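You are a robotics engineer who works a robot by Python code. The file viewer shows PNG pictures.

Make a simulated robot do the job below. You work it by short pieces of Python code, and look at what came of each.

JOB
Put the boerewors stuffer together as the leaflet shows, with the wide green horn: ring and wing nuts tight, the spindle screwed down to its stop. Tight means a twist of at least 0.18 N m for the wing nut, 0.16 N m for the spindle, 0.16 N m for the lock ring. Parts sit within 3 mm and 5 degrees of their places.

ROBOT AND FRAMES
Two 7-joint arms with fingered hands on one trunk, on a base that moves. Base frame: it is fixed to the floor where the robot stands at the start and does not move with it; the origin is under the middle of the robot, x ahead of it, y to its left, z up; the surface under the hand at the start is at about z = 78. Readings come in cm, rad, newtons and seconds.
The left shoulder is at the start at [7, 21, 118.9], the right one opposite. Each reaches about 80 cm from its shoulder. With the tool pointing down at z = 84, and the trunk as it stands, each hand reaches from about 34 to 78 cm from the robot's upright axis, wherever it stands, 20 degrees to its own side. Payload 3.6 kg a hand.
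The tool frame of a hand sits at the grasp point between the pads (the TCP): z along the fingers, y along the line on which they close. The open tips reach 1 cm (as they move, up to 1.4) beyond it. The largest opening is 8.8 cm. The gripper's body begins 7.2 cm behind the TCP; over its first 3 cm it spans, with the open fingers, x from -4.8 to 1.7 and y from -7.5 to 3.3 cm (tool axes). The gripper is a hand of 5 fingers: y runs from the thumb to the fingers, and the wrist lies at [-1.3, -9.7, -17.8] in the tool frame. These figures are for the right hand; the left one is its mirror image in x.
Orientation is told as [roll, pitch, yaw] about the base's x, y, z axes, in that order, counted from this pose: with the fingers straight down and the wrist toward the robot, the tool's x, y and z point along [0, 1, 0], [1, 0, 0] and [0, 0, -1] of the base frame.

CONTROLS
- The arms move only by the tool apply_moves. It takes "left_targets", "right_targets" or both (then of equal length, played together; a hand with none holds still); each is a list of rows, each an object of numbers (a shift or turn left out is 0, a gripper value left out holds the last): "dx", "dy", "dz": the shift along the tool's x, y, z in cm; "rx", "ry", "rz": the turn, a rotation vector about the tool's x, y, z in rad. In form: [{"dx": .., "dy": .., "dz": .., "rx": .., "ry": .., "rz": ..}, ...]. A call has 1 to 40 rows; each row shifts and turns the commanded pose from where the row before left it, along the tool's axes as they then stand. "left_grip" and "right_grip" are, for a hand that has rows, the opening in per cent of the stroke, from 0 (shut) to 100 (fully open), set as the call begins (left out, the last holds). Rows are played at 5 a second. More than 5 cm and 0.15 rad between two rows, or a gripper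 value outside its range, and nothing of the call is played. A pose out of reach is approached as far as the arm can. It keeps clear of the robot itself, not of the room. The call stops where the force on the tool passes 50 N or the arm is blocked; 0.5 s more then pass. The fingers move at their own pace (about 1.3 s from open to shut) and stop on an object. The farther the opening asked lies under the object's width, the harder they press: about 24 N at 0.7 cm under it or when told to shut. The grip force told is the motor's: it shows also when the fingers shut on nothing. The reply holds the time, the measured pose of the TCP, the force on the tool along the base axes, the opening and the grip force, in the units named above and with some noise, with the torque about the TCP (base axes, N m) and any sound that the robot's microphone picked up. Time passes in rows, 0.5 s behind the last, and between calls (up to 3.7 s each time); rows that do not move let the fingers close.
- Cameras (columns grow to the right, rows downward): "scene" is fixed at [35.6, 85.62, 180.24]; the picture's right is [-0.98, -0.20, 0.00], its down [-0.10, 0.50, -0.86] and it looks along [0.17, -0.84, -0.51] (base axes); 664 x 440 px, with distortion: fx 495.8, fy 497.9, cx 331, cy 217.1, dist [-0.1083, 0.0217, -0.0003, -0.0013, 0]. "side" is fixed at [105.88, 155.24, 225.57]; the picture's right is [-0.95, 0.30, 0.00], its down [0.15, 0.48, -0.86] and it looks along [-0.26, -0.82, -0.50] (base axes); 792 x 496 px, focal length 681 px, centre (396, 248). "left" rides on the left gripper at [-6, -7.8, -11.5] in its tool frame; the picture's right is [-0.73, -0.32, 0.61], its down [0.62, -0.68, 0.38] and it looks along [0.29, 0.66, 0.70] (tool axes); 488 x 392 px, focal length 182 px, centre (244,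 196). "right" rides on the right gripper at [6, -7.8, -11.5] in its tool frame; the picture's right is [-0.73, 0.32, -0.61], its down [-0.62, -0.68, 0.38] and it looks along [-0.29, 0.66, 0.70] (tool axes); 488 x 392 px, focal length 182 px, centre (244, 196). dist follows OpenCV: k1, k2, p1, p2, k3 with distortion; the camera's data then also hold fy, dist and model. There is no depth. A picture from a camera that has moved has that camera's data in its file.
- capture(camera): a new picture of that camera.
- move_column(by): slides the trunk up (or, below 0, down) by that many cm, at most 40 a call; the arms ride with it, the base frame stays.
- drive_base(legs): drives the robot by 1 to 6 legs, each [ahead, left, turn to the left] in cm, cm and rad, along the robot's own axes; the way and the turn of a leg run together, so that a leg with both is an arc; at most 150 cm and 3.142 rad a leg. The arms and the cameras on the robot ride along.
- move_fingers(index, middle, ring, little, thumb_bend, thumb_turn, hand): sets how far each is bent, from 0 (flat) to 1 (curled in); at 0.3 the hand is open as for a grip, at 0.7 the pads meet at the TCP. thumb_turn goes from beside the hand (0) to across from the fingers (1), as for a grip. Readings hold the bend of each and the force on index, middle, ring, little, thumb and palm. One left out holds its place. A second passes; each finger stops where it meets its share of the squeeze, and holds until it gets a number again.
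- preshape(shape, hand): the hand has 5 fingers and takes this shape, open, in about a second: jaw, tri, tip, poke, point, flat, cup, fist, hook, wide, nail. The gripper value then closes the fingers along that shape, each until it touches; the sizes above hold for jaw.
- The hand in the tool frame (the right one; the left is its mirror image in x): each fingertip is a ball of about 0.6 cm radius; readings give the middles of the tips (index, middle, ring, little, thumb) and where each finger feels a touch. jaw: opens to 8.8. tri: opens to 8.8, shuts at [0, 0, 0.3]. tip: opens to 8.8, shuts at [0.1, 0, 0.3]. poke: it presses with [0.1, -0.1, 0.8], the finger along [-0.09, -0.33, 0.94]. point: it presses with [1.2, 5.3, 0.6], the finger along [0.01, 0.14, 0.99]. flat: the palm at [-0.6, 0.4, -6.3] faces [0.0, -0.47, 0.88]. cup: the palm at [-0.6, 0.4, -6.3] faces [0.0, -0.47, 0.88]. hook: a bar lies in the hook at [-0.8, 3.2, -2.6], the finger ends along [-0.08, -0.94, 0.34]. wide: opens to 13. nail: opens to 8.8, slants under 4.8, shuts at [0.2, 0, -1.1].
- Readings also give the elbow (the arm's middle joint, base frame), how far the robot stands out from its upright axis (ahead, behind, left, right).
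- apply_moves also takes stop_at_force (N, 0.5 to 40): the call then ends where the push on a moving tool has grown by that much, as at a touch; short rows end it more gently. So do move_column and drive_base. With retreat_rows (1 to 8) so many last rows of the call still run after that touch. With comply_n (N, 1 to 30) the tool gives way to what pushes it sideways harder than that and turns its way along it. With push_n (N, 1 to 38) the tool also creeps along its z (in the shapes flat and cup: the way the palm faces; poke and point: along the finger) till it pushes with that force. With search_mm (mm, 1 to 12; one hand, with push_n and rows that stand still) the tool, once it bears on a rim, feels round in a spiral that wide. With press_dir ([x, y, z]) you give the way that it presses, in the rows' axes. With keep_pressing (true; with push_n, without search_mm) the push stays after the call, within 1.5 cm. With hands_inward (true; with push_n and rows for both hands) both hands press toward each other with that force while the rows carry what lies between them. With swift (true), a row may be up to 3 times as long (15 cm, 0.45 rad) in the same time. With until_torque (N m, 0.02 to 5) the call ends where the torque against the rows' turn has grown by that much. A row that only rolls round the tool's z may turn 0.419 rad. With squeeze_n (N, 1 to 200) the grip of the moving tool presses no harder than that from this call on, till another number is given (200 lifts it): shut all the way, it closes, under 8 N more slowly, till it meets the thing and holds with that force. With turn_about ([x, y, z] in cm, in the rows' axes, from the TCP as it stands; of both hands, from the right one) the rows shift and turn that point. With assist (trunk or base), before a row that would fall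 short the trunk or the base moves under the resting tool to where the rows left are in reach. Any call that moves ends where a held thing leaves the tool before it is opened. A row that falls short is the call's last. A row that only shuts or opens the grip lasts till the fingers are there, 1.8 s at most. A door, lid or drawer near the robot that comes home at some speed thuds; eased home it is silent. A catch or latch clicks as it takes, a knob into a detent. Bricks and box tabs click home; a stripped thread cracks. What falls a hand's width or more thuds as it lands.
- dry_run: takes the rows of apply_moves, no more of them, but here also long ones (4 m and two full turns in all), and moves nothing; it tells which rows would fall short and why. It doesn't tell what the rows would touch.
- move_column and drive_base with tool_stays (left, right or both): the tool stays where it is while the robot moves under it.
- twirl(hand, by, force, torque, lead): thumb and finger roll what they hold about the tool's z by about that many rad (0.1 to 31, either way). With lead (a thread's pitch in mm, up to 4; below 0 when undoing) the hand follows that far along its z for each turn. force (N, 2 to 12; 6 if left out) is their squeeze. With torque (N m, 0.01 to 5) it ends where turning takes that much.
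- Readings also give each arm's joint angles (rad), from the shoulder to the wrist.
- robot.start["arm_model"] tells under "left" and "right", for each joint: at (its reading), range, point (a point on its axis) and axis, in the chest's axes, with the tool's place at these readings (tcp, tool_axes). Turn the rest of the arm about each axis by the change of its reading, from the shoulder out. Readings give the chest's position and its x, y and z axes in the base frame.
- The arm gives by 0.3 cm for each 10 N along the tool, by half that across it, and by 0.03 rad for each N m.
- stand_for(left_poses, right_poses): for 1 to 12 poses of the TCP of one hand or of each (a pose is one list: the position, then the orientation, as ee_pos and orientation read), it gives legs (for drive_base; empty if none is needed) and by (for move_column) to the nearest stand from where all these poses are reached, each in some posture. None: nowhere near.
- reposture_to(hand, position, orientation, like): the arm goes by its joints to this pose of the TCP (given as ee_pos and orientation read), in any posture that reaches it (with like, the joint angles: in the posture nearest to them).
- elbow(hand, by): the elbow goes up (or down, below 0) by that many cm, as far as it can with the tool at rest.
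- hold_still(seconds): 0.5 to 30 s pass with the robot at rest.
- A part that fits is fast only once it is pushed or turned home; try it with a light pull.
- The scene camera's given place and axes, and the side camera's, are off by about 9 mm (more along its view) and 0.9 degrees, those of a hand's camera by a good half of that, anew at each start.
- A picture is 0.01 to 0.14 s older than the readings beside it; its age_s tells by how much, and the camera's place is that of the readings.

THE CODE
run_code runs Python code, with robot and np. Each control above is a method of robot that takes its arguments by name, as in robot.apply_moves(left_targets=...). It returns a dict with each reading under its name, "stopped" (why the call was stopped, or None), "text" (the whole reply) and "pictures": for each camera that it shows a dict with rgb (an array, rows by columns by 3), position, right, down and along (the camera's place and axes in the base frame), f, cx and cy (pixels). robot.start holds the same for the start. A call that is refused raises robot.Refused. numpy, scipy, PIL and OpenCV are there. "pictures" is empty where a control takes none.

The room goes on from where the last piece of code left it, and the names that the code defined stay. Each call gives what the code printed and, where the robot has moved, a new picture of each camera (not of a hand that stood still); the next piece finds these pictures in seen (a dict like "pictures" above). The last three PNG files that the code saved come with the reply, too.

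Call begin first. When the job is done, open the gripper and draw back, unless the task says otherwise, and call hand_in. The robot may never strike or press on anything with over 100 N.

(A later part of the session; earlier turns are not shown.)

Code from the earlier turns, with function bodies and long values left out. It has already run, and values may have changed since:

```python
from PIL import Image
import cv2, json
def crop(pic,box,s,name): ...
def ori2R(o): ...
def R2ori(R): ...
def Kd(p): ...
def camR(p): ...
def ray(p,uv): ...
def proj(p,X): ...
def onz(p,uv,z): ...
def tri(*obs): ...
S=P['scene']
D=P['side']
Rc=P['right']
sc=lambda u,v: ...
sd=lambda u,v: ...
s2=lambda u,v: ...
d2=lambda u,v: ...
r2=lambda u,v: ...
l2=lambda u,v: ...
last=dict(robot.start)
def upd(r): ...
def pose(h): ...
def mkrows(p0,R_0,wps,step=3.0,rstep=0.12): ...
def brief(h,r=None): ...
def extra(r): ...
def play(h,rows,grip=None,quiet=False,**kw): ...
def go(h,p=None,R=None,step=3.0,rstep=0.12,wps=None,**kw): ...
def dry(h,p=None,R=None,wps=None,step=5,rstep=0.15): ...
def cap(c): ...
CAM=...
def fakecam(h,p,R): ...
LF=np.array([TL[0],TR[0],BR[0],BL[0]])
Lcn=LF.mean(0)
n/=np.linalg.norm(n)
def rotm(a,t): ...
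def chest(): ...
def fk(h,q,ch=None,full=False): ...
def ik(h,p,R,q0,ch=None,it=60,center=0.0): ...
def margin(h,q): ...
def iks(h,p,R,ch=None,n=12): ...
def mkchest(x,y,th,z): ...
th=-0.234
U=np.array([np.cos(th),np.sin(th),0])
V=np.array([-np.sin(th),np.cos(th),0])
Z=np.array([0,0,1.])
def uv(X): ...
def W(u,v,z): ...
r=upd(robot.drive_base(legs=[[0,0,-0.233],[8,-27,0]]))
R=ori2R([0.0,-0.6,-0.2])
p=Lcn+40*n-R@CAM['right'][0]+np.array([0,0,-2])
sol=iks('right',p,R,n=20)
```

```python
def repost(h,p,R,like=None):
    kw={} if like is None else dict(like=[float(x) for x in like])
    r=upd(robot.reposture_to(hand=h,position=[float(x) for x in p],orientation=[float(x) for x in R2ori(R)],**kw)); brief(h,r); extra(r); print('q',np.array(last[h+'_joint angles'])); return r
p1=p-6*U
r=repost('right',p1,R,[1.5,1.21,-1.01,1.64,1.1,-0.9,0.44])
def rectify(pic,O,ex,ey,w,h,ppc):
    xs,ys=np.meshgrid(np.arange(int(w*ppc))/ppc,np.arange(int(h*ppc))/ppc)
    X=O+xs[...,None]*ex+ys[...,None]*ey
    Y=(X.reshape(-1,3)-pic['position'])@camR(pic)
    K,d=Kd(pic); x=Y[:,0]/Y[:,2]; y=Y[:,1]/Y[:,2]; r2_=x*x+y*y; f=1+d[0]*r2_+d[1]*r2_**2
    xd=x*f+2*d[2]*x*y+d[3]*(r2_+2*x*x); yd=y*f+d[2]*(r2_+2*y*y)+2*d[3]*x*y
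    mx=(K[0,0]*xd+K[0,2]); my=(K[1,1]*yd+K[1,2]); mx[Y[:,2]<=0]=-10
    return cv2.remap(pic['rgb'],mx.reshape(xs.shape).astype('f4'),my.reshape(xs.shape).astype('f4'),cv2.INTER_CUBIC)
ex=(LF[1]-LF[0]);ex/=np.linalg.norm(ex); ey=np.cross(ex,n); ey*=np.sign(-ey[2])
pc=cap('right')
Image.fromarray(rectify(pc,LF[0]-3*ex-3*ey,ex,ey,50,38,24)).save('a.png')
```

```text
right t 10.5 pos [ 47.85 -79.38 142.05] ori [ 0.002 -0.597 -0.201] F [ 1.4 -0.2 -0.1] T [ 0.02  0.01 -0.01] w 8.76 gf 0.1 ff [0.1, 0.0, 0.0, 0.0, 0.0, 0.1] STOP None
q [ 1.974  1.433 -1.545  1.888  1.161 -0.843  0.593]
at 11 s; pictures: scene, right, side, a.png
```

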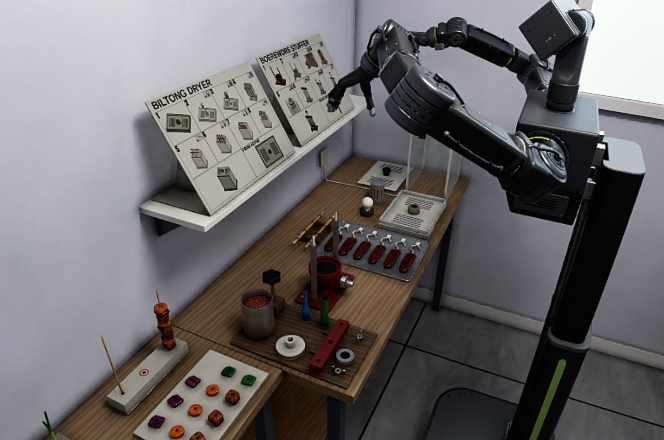

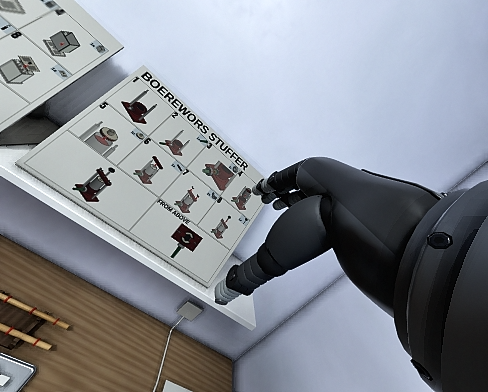

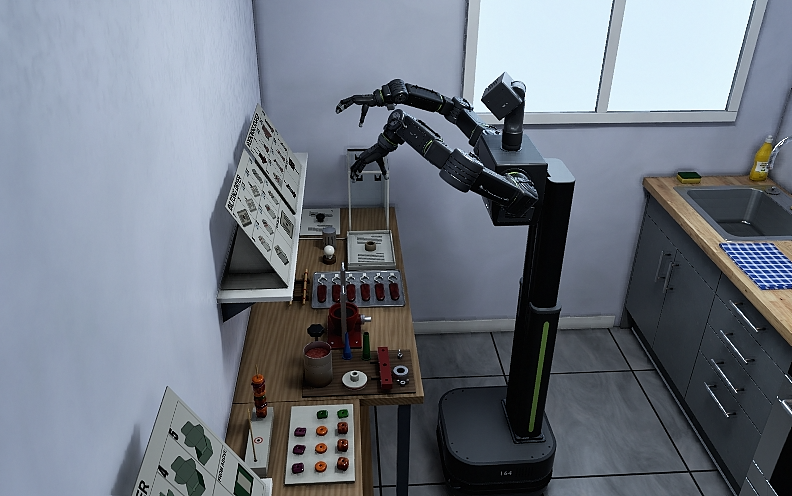

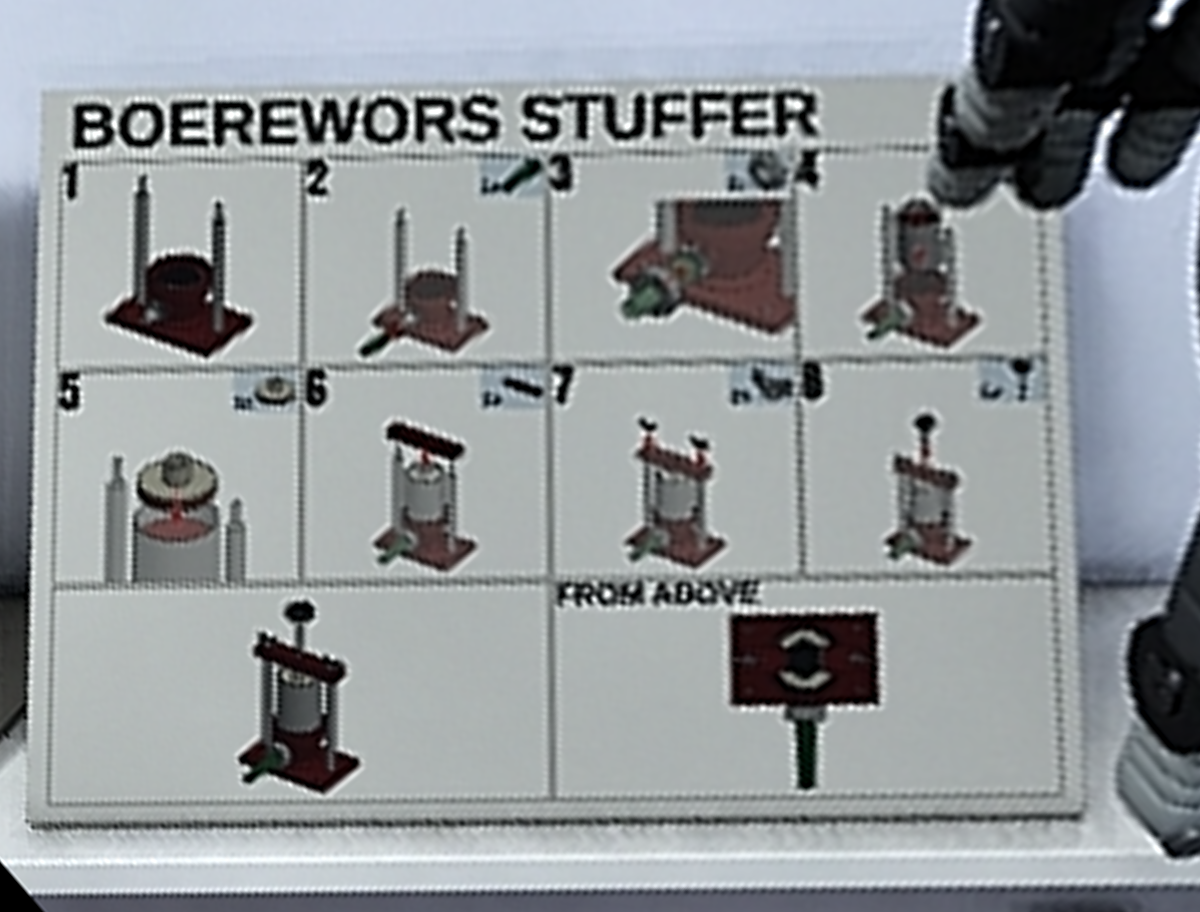

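```python
def tips(h,p,R): return p+np.array(last[h+'_fingertips'])@R.T
R=ori2R([0.15,-0.5,-0.3]); cpos=LF[0]+13*ex+9*ey+24*n; p=cpos-R@CAM['right'][0]
print(uv(p),(tips('right',p,R)-Lcn)@n)
print(proj(fakecam('right',p,R),[LF[0]+a*ex+b*ey for a,b in [(0,0),(22,0),(22,22),(0,22)]]).round())
r=dry('right',p,R)
```

```text
[ 87.612 -55.482 140.601] [ 6.829  6.65   6.793  8.074 12.452]
[[137.  64.]
 [281. 173.]
 [196. 312.]
 [  5. 228.]]
6 rows: every row is in reach
right fingertips at the last pose, as now bent (base frame): [[76.8, -75.0, 142.9], [76.6, -76.4, 142.7], [76.1, -77.7, 142.8], [74.9, -78.9, 143.9], [68.3, -72.9, 138.1]]
at 11 s; pictures: scene, side
```

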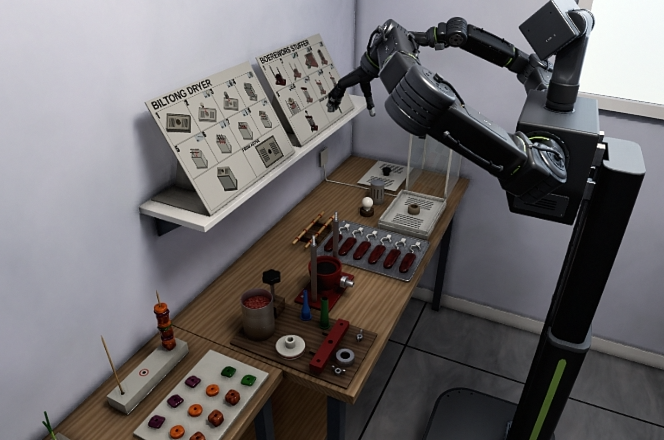

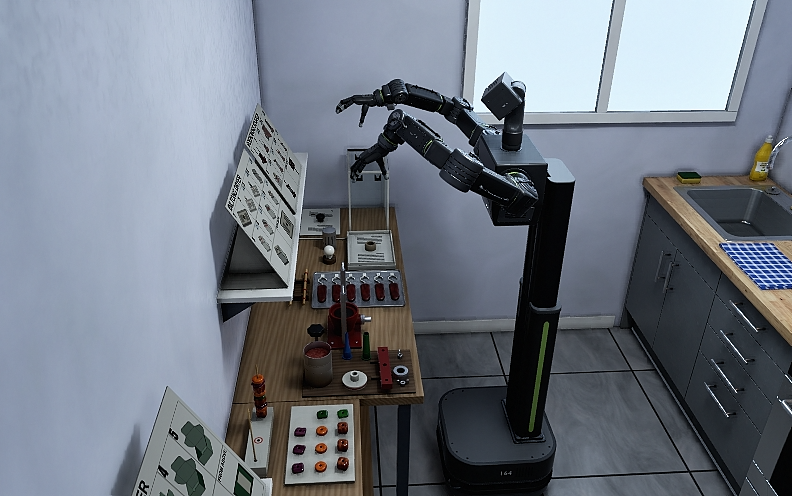

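```python
go('right',p,R)
def avgcap(c,k=3):
    ps=[cap(c) for i in range(k)]; q=dict(ps[-1]); q['rgb']=np.mean([x['rgb'] for x in ps],0).round().astype('u1'); return q
pc=avgcap('right')
Image.fromarray(rectify(pc,LF[0]-2*ex+1*ey,ex,ey,26,22,45)).save('a.png')
go('right',p+16*ex,R)
pc=avgcap('right')
Image.fromarray(rectify(pc,LF[0]+18*ex+1*ey,ex,ey,26,22,45)).save('b.png')
go('right',p+10*ex+10*ey+1*n,R)
pc=avgcap('right')
Image.fromarray(rectify(pc,LF[0]+5*ex+17*ey,ex,ey,34,16,42)).save('c.png')
```

```text
right t 13.8 pos [ 72.69 -74.19 140.53] ori [ 0.143 -0.507 -0.3  ] F [-0.1  0.4  0.6] T [0.01 0.   0.01] w 8.76 gf 0.2 ff [0.1, 0.0, 0.0, 0.0, 0.1, 0.0] STOP None
   > right joints allow a turn about the tool's z of: [0.873, -0.175]
right t 15.5 pos [ 70.12 -83.74 140.22] ori [ 0.155 -0.499 -0.303] F [-0.7 -0.5  0. ] T [-0.06 -0.02 -0.02] w 8.76 gf 0.0 ff [0.1, 0.1, 0.0, 0.0, 0.1, 0.0] STOP None
   > right hand out of reach, approached as far as the arm can: row 4 (row 4: the arm is stretched; short by 1.0 cm and 0.0 rad)
   > right joints allow a turn about the tool's z of: [0.0, 0.0]
right t 17.7 pos [ 64.68 -82.5  132.12] ori [ 0.15  -0.5   -0.297] F [-0.3 -0.3  0.8] T [ 0.01 -0.03 -0.01] w 8.76 gf 0.0 ff [0.1, 0.1, 0.1, 0.0, 0.0, 0.0] STOP None
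   > right joints allow a turn about the tool's z of: [1.571, 0.0]
at 18 s; pictures: scene, right, side, a.png, b.png, c.png
```

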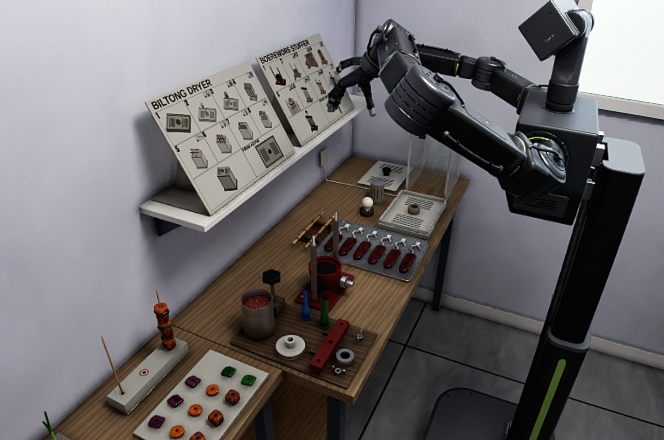

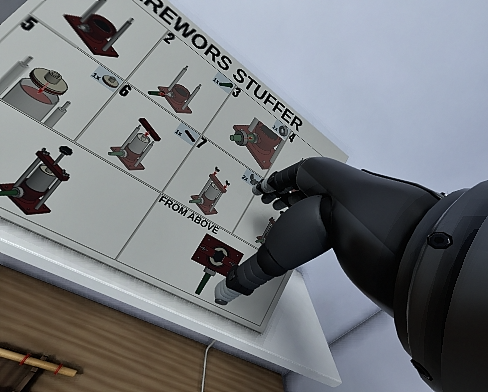

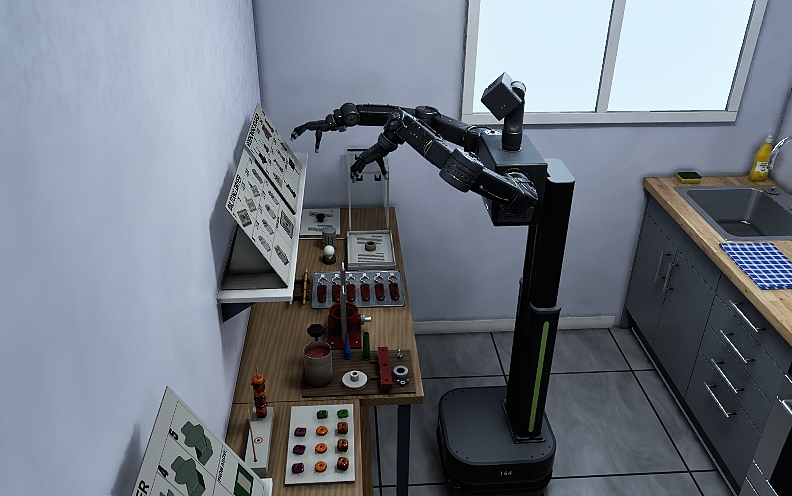

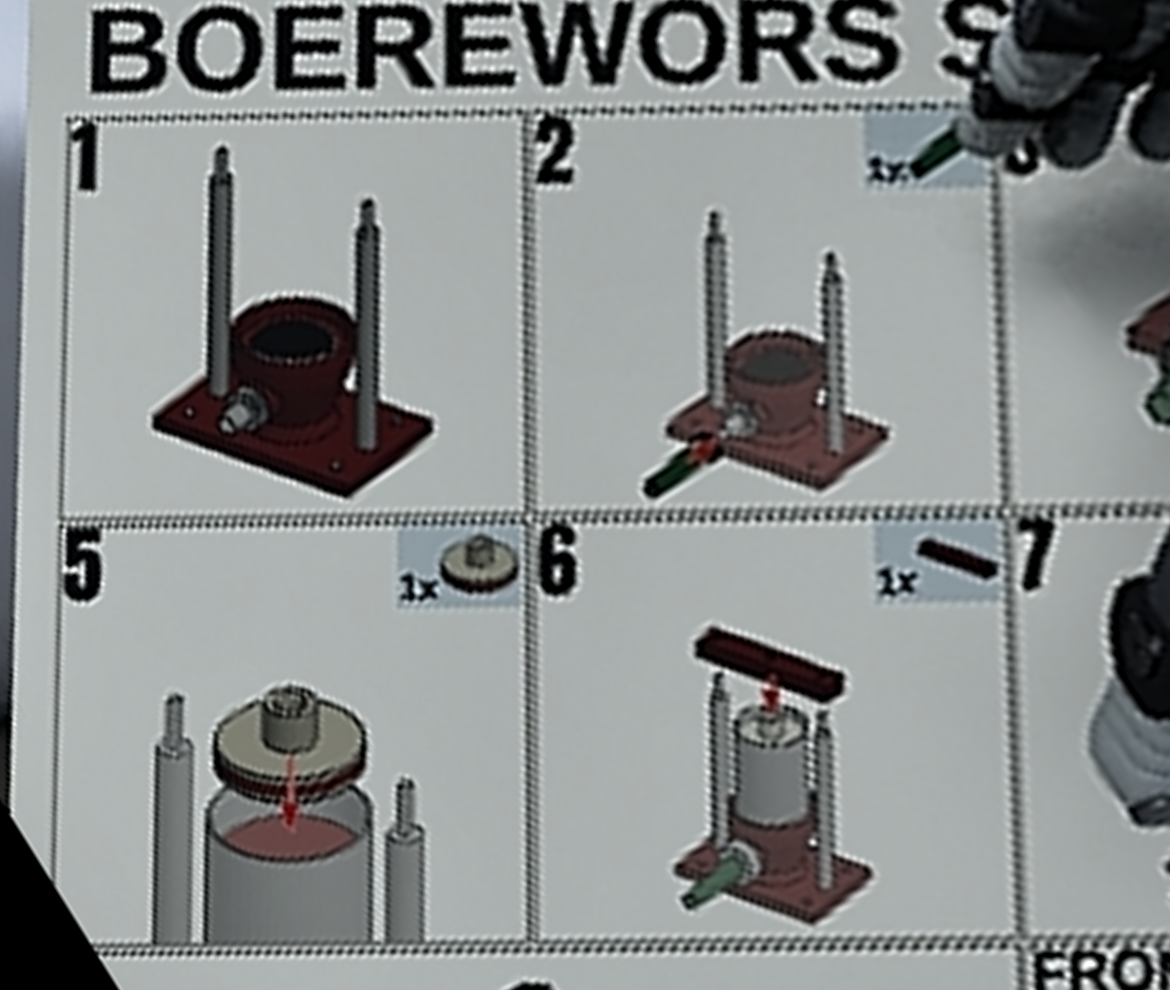

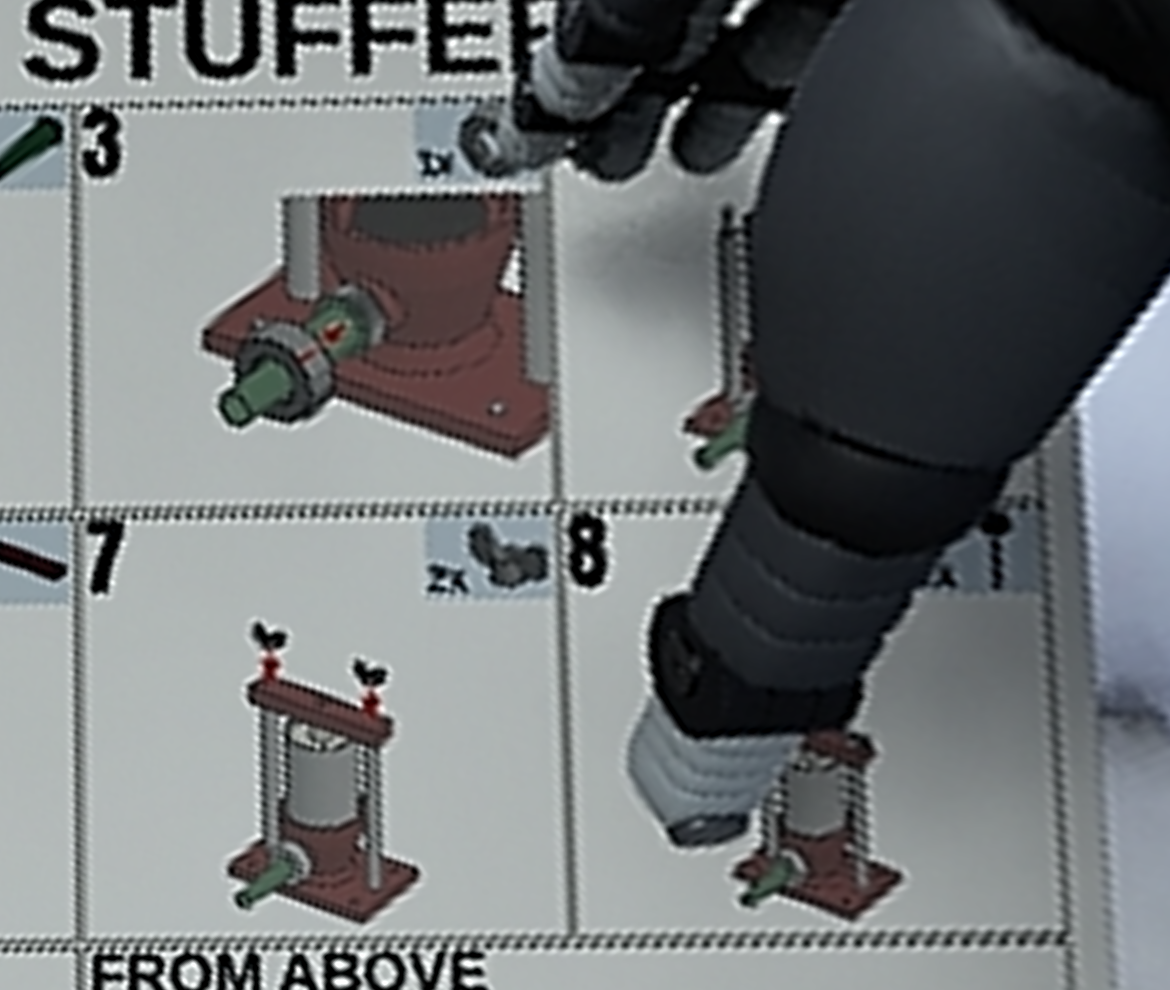

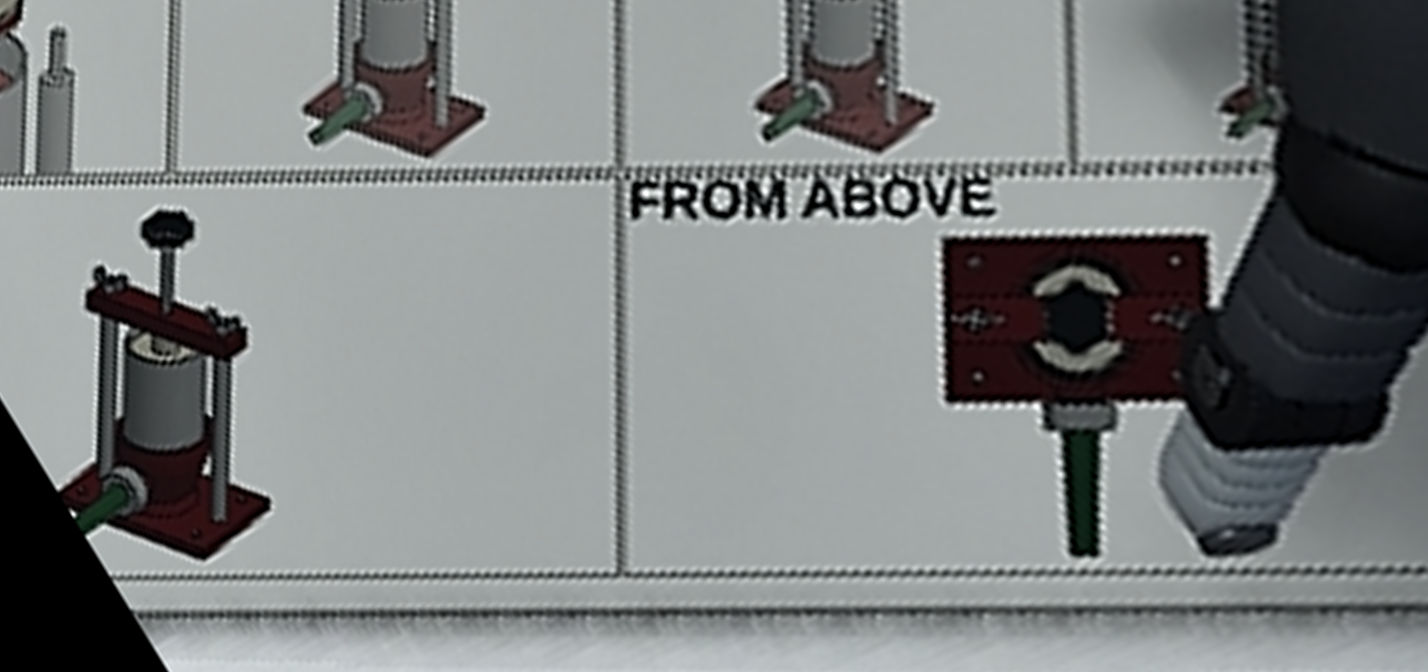

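```python
R=ori2R([0.0,-0.5,-0.75]); cpos=LF[0]+26*ex+8*ey+30*n; p=cpos-R@CAM['right'][0]
print(uv(p),(tips('right',p,R)-Lcn)@n)
print(proj(fakecam('right',p,R),[LF[0]+a*ex+b*ey for a,b in [(22,0),(44,0),(44,22),(22,22)]]).round())
go('right',p,R)
pc=avgcap('right')
Image.fromarray(rectify(pc,LF[0]+18*ex+1*ey,ex,ey,26,22,45)).save('b.png')
```

```text
[ 78.136 -74.798 144.759] [17.532 18.072 18.865 20.696 22.346]
[[ 69.  28.]
 [220. 144.]
 [166. 250.]
 [-40. 219.]]
right t 19.5 pos [ 58.53 -90.88 144.94] ori [-0.003 -0.497 -0.746] F [-0.5 -0.3 -0.1] T [0.01 0.   0.  ] w 8.76 gf 0.1 ff [0.0, 0.0, 0.0, 0.0, 0.1, 0.0] STOP None
   > right joints allow a turn about the tool's z of: [1.047, -1.047]
at 20 s; pictures: scene, right, side, b.png
```

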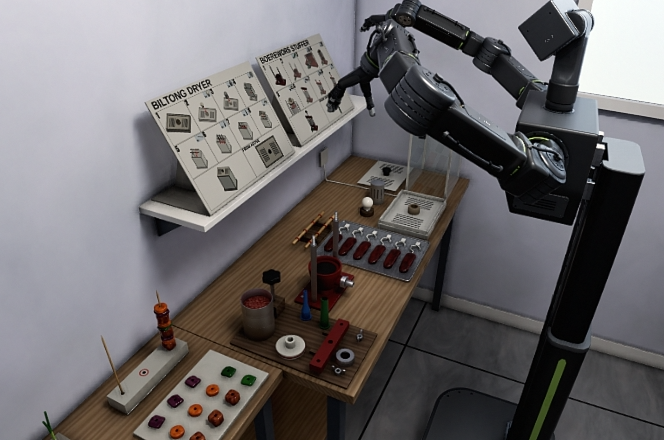

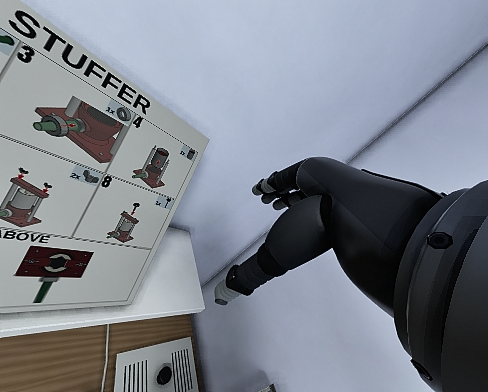

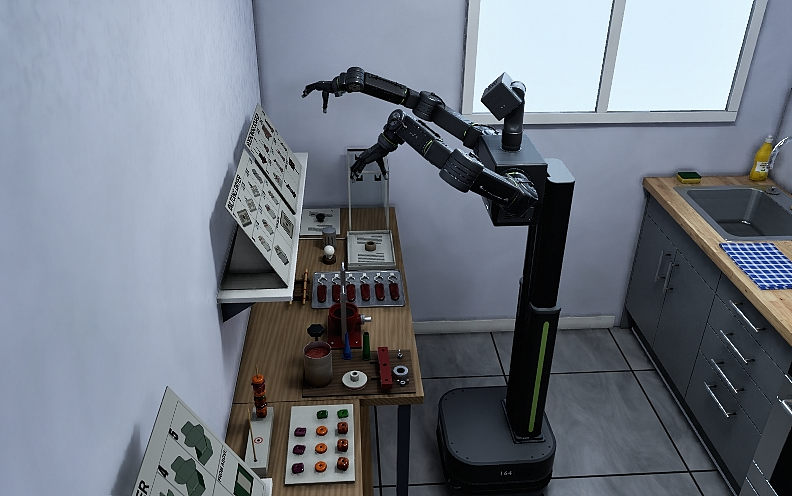

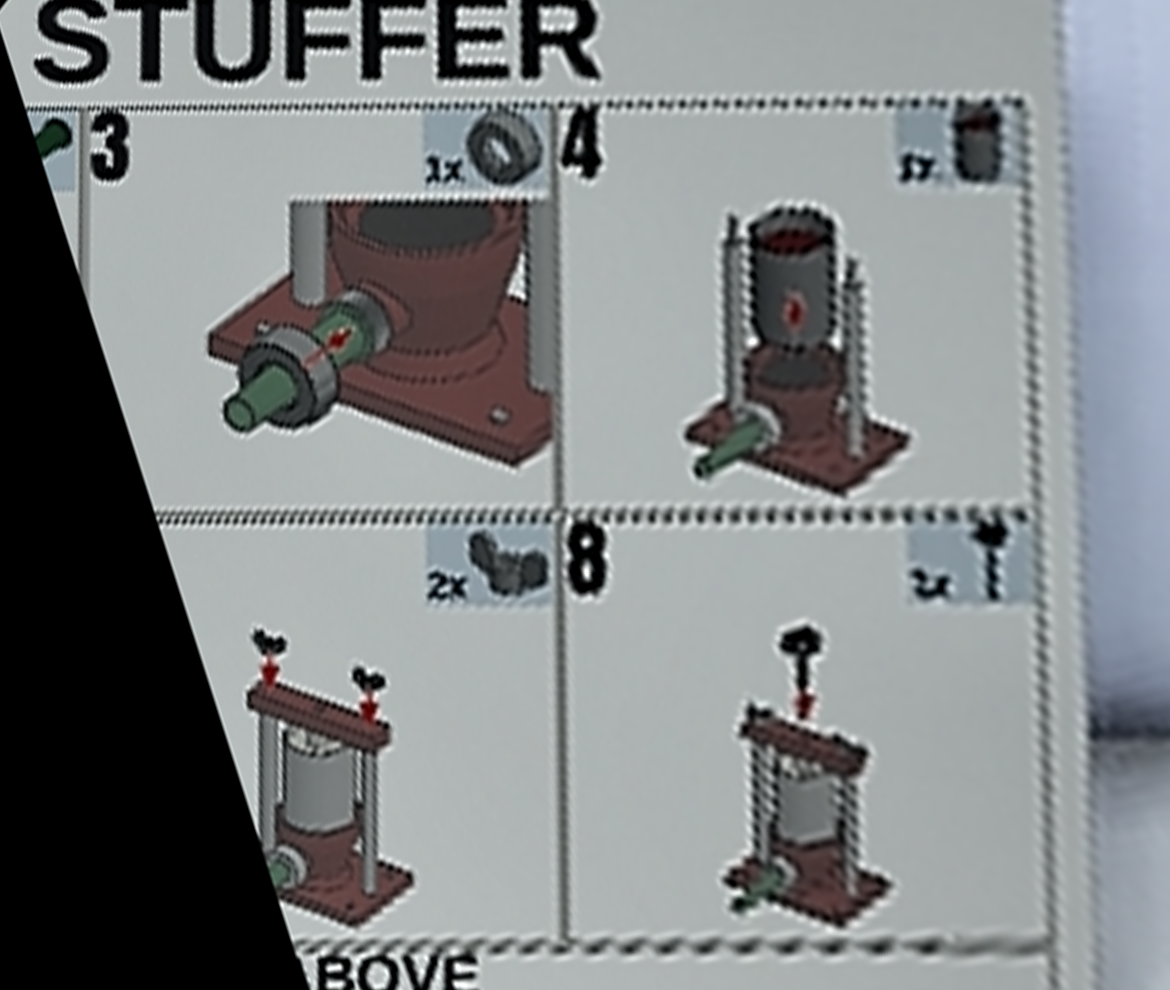

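```python
Rth=rotm([0,0,1],th)
def RT(r=0,p=0,y=0): return Rth@ori2R([r,p,y])
go('right',W(58,-48,134),RT(0,-0.3,0))
print(np.array(last['right_joint angles']))
r=upd(robot.drive_base(legs=[[0,29,0]])); print(r['stopped'],r['robot x, y, heading'])
r=upd(robot.move_column(by=-16)); print(r['stopped'],r['chest position'],uv(r['chest position']))
print(uv(pose('right')[0]),uv(pose('left')[0]))
```

```text
right t 22.7 pos [ 45.32 -60.09 133.84] ori [-0.001 -0.306 -0.239] F [ 0.4 -0.4 -1. ] T [-0.01  0.    0.  ] w 8.76 gf 0.1 ff [0.0, 0.0, 0.1, 0.0, 0.0, 0.0] STOP None
   > right joints allow a turn about the tool's z of: [1.571, -2.269]
[ 2.065  1.127 -1.705  2.288  1.045 -1.311  1.25 ]
None [8.06, -0.75, -0.228]
None [8.39, -0.38, 120.92] [  8.249   1.576 120.92 ]
[ 57.865 -19.268 117.85 ] [ 59.183  12.031 123.8  ]
at 27 s; pictures: scene, right, left, side
```

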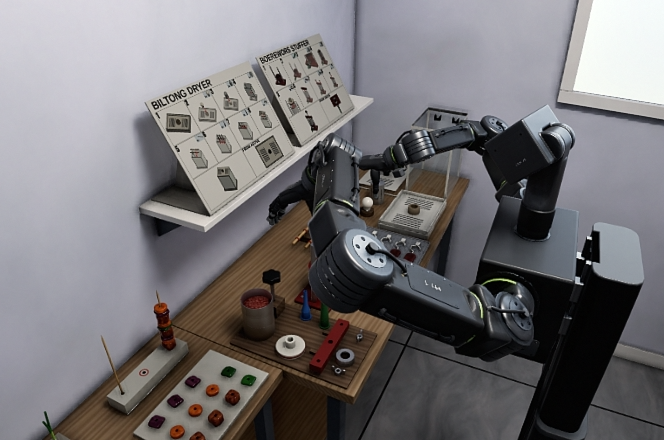

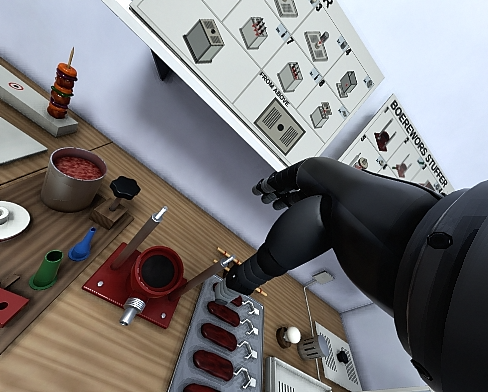

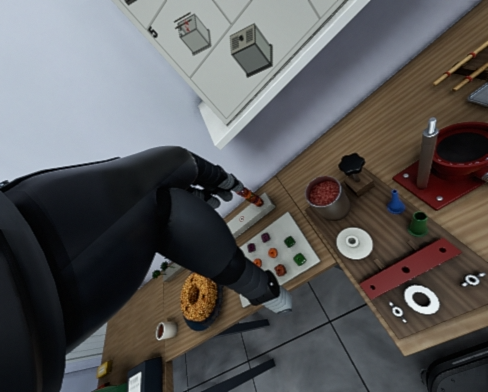

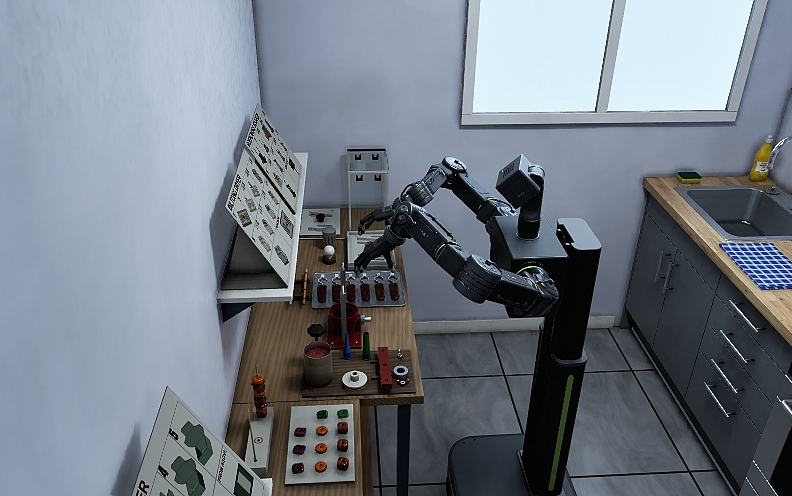

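```python
r=dry('left',wps=[(W(42,28,112),RT(0,0,0)),(W(36,32,88),RT(0,0,0))])
r=go('left',wps=[(W(42,28,112),RT(0,0,0)),(W(36,32,88),RT(0,0,0))])
print(np.array(last['left_joint angles']),uv(last['left_elbow']))
views=[]
def snap(c='right',k=3):
    q=avgcap(c,k); q['tp'],q['tR']=pose(c); q['h']=c; q['tips']=np.array(last[c+'_fingertips']); views.append(q); return len(views)-1
go('right',W(55,-18,102),RT(0,0,0))
print(np.array(last['right_joint angles']))
i=snap(); crop(views[i],(0,0,300,392),3,'a.png')
```

```text
12 rows: left hand would fall short: row 5, 6, 7, 8, 9, 10, 11, 12 (row 5: joint 4 at its end (1 is at the shoulder); short by 1.0 cm and 0.0 rad; the last pose is in reach with the trunk moved by 5.0 cm; with assist the robot looks for a place from which the rows are in reach)
left fingertips at the last pose, as now bent (base frame): [[47.1, 21.1, 87.8], [47.6, 22.4, 87.7], [47.9, 23.8, 88.0], [48.0, 25.1, 89.6], [37.6, 23.9, 87.8]]
left t 30.2 pos [ 50.03  13.46 114.55] ori [-0.002  0.004 -0.232] F [ 0.3  0.  -0.1] T [0.02 0.01 0.03] w 8.79 gf 0.1 ff [0.0, 0.0, 0.0, 0.1, 0.0, 0.1] STOP None
   > left hand out of reach, approached as far as the arm can: row 8 (row 8: joint 4 at its end (1 is at the shoulder); short by 2.5 cm and 0.0 rad)
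   > left joints allow a turn about the tool's z of: [2.094, 0.0]
[ 2.595  1.292 -2.129  2.512  1.478 -1.37   1.199] [ 21.832  51.722 129.43 ]
right t 32.9 pos [ 49.27 -30.35 101.95] ori [ 0.001 -0.004 -0.238] F [-0.5 -0.3  0.4] T [-0.01  0.01  0.01] w 8.76 gf 0.1 ff [0.1, 0.0, 0.0, 0.0, 0.0, 0.1] STOP None
   > right joints allow a turn about the tool's z of: [1.745, -2.443]
[ 1.777  1.084 -1.854  2.292  0.935 -1.237  1.358]
at 33 s; pictures: scene, right, left, side, a.png
```

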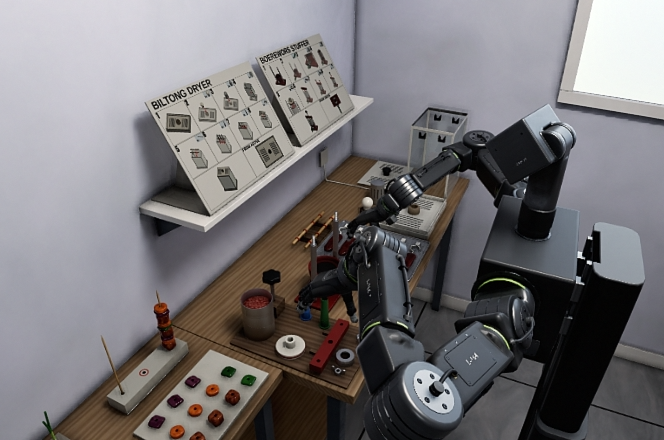

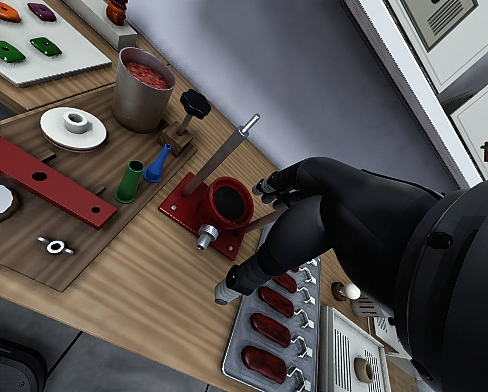

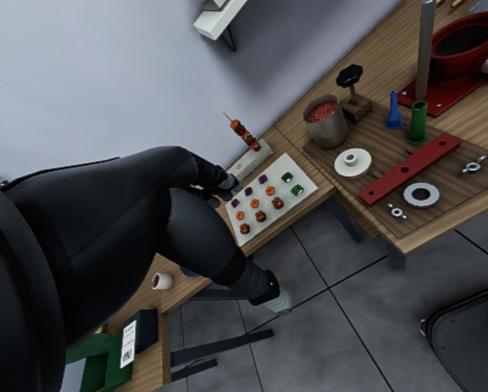

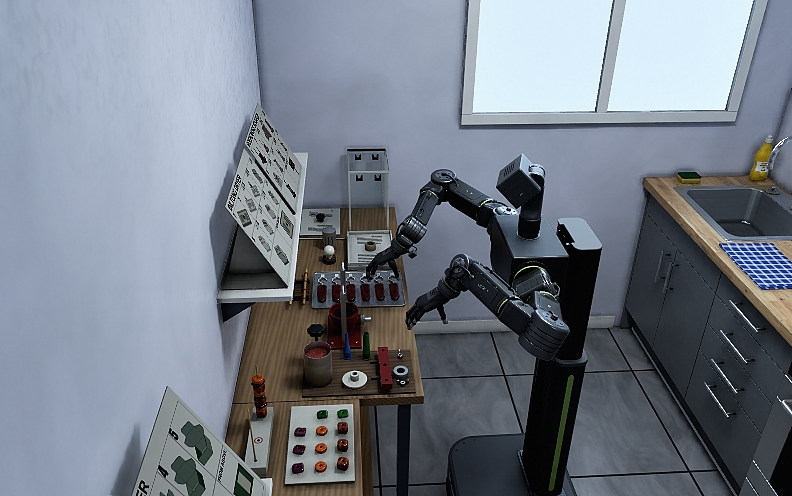

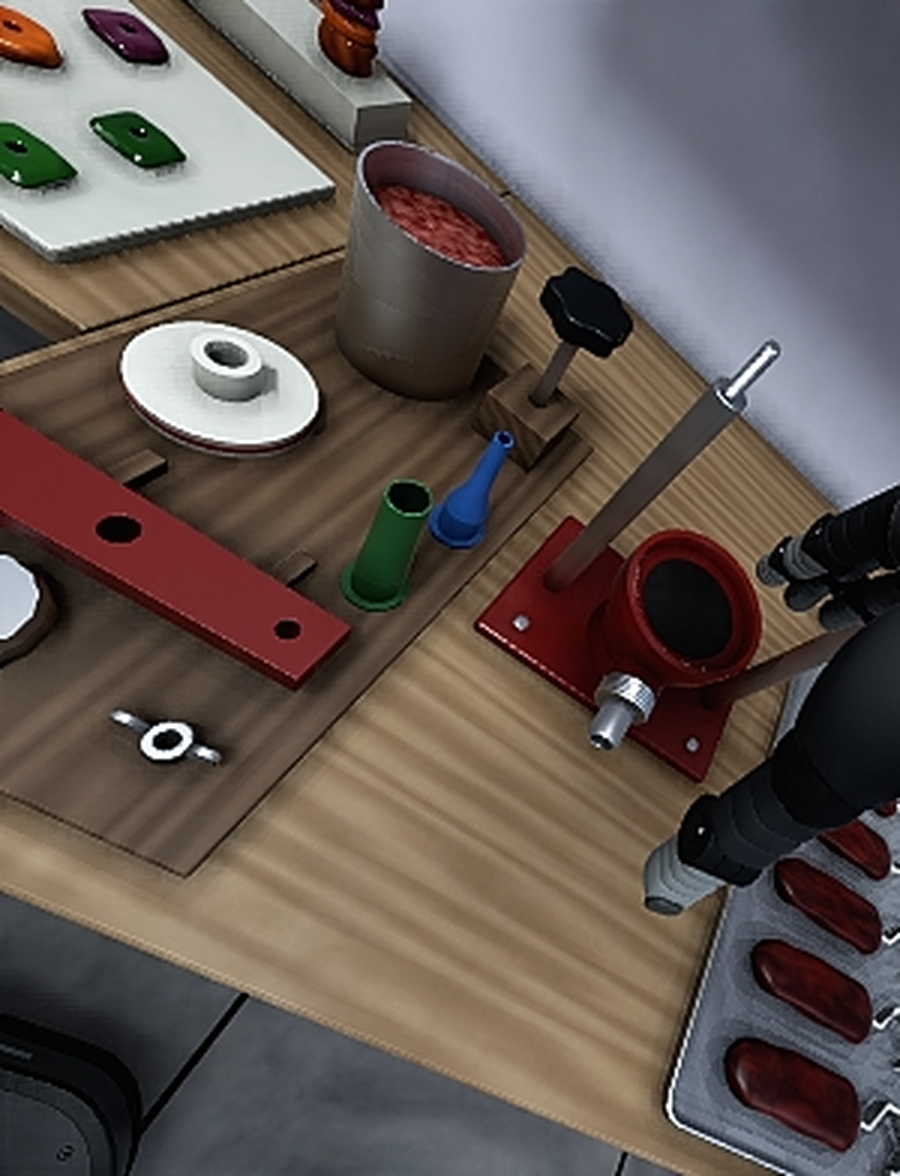

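```python
print(uv(onz(seen['left'],(166,312),77.5)),uv(onz(seen['left'],(330,196),77.5)))
r=go('left',wps=[(W(48,34,102),RT(0,0,0)),(W(42,38,80),RT(0,0.2,0))])
print(np.array(last['left_joint angles']),uv(last['left_elbow']))
plan=[((54,-6,97),(0,0,0)),((62,-4,102),(0,0.25,0)),((58,4,100),(0,0,-0.6)),((58,-8,107),(0,0,0.8))]
for p,o in plan:
    go('right',W(*p),RT(*o)); snap()
def sheet(idx,name,box=(0,0,488,392),s=1.0,cols=2):
    ims=[Image.fromarray(views[i]['rgb']).crop(box) for i in idx]; w,h=int(ims[0].width*s),int(ims[0].height*s)
    out=Image.new('RGB',(w*cols,h*((len(ims)+cols-1)//cols)))
    for k,im in enumerate(ims): out.paste(im.resize((w,h),Image.LANCZOS),((k%cols)*w,(k//cols)*h))
    out.save(name)
sheet([1,2,3,4],'a.png',(0,0,340,392),1.7)
```

```text
[63.105 89.573 77.5  ] [62.577 15.977 77.5  ]
left t 33.7 pos [ 50.68  14.53 113.18] ori [-0.004  0.006 -0.234] F [-0.1 -0.3  0.8] T [ 0.02 -0.01  0.03] w 8.79 gf 0.0 ff [0.0, 0.0, 0.0, 0.0, 0.1, 0.0] STOP None
   > left hand out of reach, approached as far as the arm can: row 1 (row 1: joint 4 at its end (1 is at the shoulder); short by 0.9 cm and 0.0 rad)
   > left joints allow a turn about the tool's z of: [2.094, 0.0]
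[ 2.559  1.344 -2.159  2.517  1.414 -1.356  1.166] [ 21.253  52.17  128.11 ]
right t 35.2 pos [ 50.97 -18.43  97.07] ori [-0.002 -0.001 -0.231] F [-0.2  0.2 -0.6] T [-0.01  0.    0.03] w 8.76 gf 0.0 ff [0.0, 0.0, 0.0, 0.1, 0.1, 0.0] STOP None
   > right joints allow a turn about the tool's z of: [1.92, -0.873]
right t 36.8 pos [ 59.49 -18.21 101.73] ori [ 0.001  0.252 -0.229] F [ 0.4 -0.1  0. ] T [0.01 0.03 0.  ] w 8.76 gf 0.0 ff [0.0, 0.0, 0.0, 0.0, 0.1, 0.1] STOP None
   > right joints allow a turn about the tool's z of: [1.047, -1.745]
right t 38.7 pos [57.53 -9.45 99.99] ori [ 0.     0.003 -0.839] F [0.1 0.6 0.2] T [-0.01  0.02 -0.03] w 8.76 gf 0.0 ff [0.0, 0.1, 0.0, 0.0, 0.1, 0.0] STOP None
   > right joints allow a turn about the tool's z of: [0.698, -1.396]
right t 41.6 pos [ 54.41 -21.48 107.16] ori [ 0.    -0.003  0.567] F [0.7 0.6 0.8] T [-0.02  0.   -0.01] w 8.76 gf 0.1 ff [0.0, 0.0, 0.0, 0.1, 0.0, 0.1] STOP None
   > right joints allow a turn about the tool's z of: [2.269, -1.571]
at 42 s; pictures: scene, right, left, side, a.png
```

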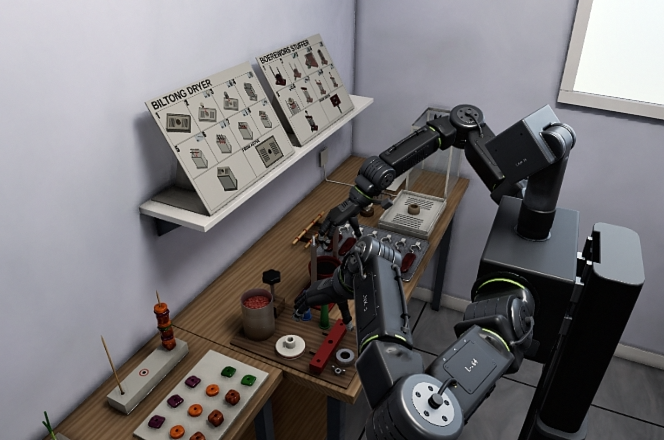

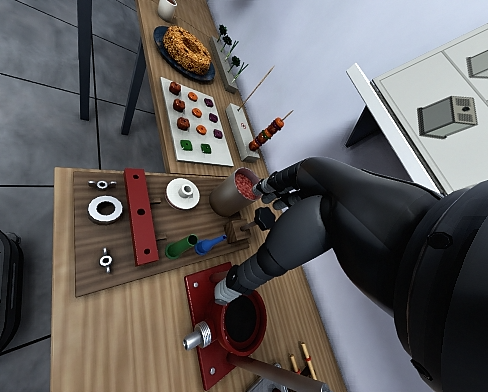

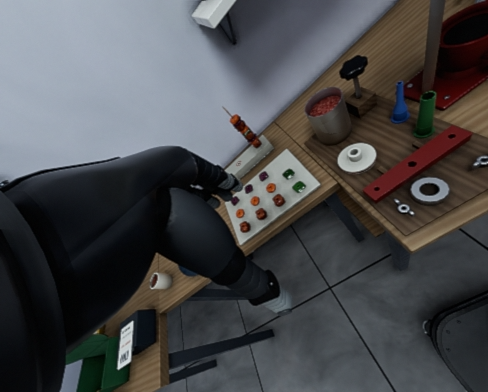

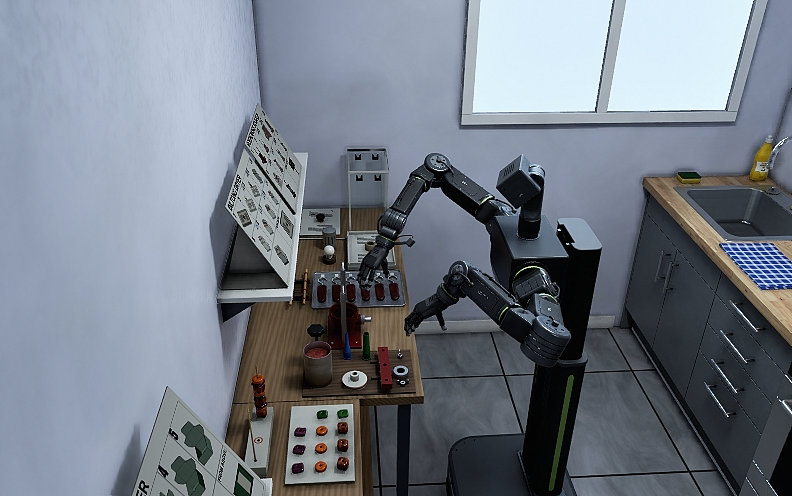

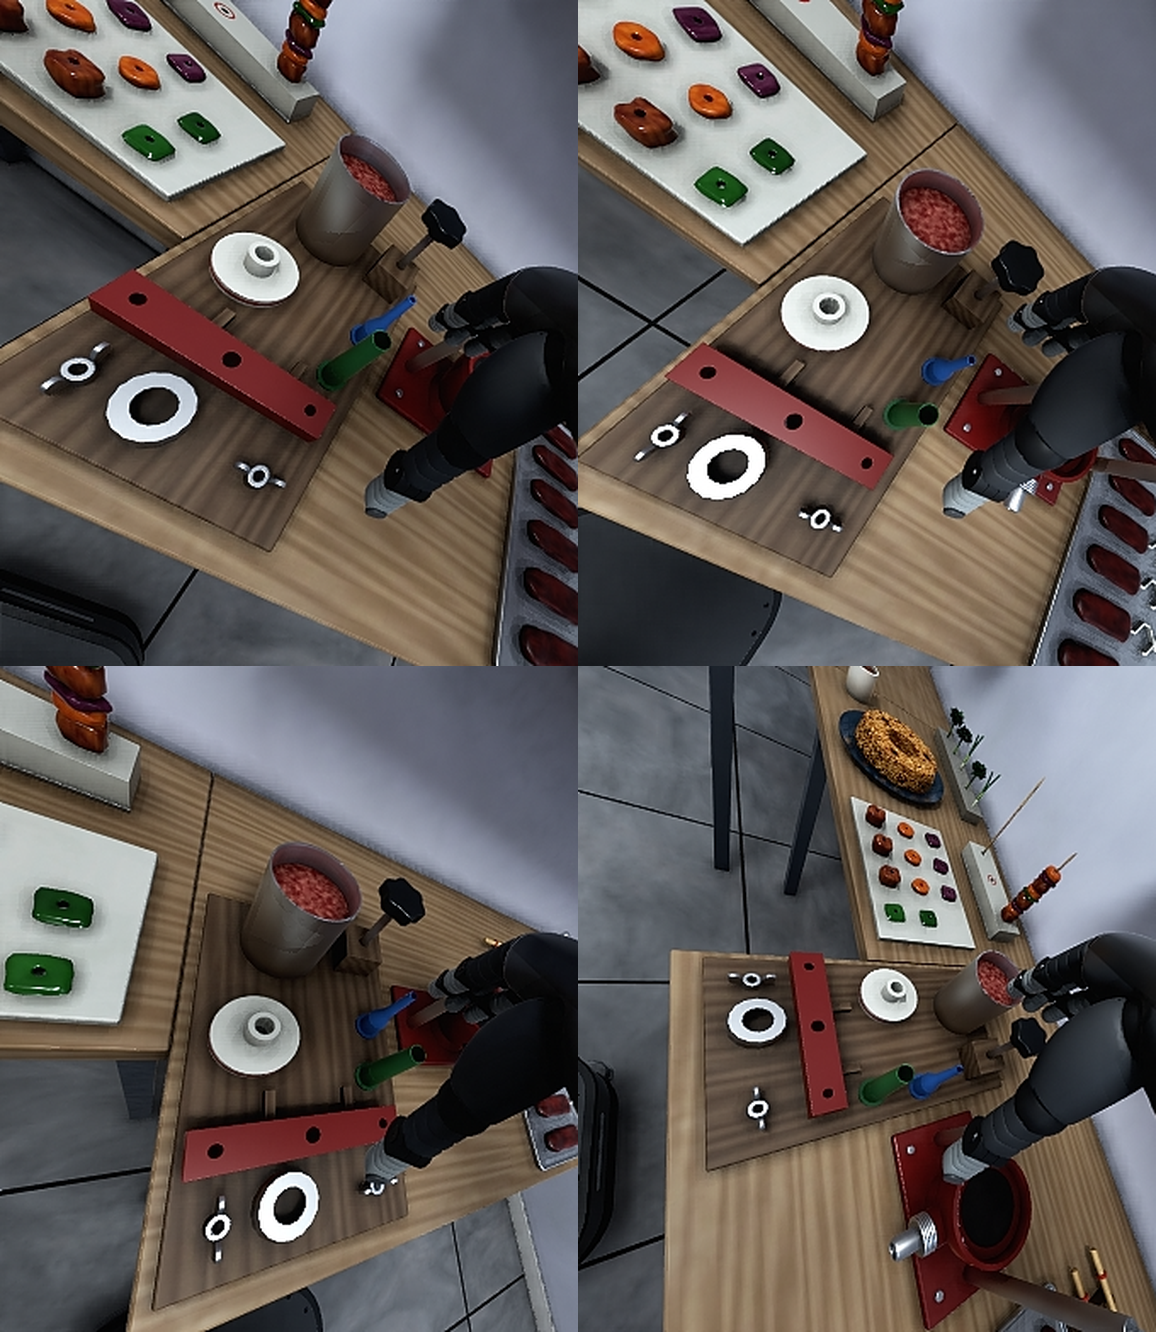

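```python
r=go('left',wps=[(W(52,30,110),RT(0,0.1,0)),(W(48,38,90),RT(0,0.3,0)),(W(38,40,72),RT(0,0.4,0))])
print(np.array(last['left_joint angles']),uv(last['left_elbow']))
plan=[((58,-24,108),(0,0,0.6)),((68,-26,110),(0,0.25,0.0)),((56,-28,104),(0,0,0)),((56,-26,90),(0,0,0)),((54,-24,87),(0,-0.3,0.0)),((58,-22,90),(0,0,0.6))]
for p,o in plan:
    go('right',W(*p),RT(*o)); snap()
sheet([5,6,7,8,9,10],'a.png',(0,0,340,392),1.4,3)
```

```text
left t 45.8 pos [46.33 30.14 71.85] ori [-0.001  0.403 -0.235] F [-0.9 -0.2  0.4] T [ 0.06 -0.02 -0.02] w 8.79 gf 0.2 ff [0.0, 0.0, 0.0, 0.0, 0.0, 0.0] STOP None
   > left joints allow a turn about the tool's z of: [0.175, -2.443]
[ 1.162  1.353 -2.166  1.871  0.679 -0.541  1.089] [ 22.516  52.347 115.24 ]
right t 47.7 pos [ 50.65 -36.72 108.07] ori [-0.002 -0.006  0.364] F [-0.3 -1.1  0.4] T [-0.04  0.    0.02] w 8.76 gf 0.0 ff [0.0, 0.0, 0.0, 0.0, 0.0, 0.0] STOP None
   > right joints allow a turn about the tool's z of: [1.92, -1.222]
right t 49.4 pos [ 60.38 -41.06 109.85] ori [-0.002  0.257 -0.231] F [0.5 0.  0.6] T [-0.01 -0.02  0.01] w 8.76 gf 0.1 ff [0.0, 0.0, 0.0, 0.0, 0.0, 0.0] STOP None
   > right joints allow a turn about the tool's z of: [1.047, -1.047]
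right t 51.0 pos [ 47.94 -40.21 103.79] ori [ 0.001  0.    -0.233] F [-0.1  0.4 -0.2] T [ 0.01  0.01 -0.01] w 8.76 gf 0.1 ff [0.0, 0.1, 0.0, 0.0, 0.1, 0.0] STOP None
   > right joints allow a turn about the tool's z of: [1.222, -2.094]
right t 52.6 pos [ 48.51 -38.23  90.18] ori [ 0.002  0.003 -0.234] F [ 0.   0.3 -0.6] T [ 0.03  0.02 -0.01] w 8.77 gf 0.1 ff [0.0, 0.1, 0.0, 0.0, 0.0, 0.0] STOP None
   > right joints allow a turn about the tool's z of: [2.094, -0.524]
right t 53.8 pos [ 46.87 -35.9   86.97] ori [ 0.    -0.304 -0.241] F [0.  0.  0.2] T [0.02 0.02 0.02] w 8.77 gf 0.1 ff [0.0, 0.0, 0.0, 0.0, 0.0, 0.0] STOP None
   > right joints allow a turn about the tool's z of: [0.524, -0.873]
right t 55.5 pos [ 51.42 -34.79  90.22] ori [-0.001  0.003  0.371] F [-0.5  0.3 -0.3] T [ 0.    0.03 -0.01] w 8.77 gf 0.0 ff [0.1, 0.0, 0.0, 0.0, 0.1, 0.0] STOP None
   > right joints allow a turn about the tool's z of: [2.618, 0.0]
at 56 s; pictures: scene, right, left, side, a.png
```

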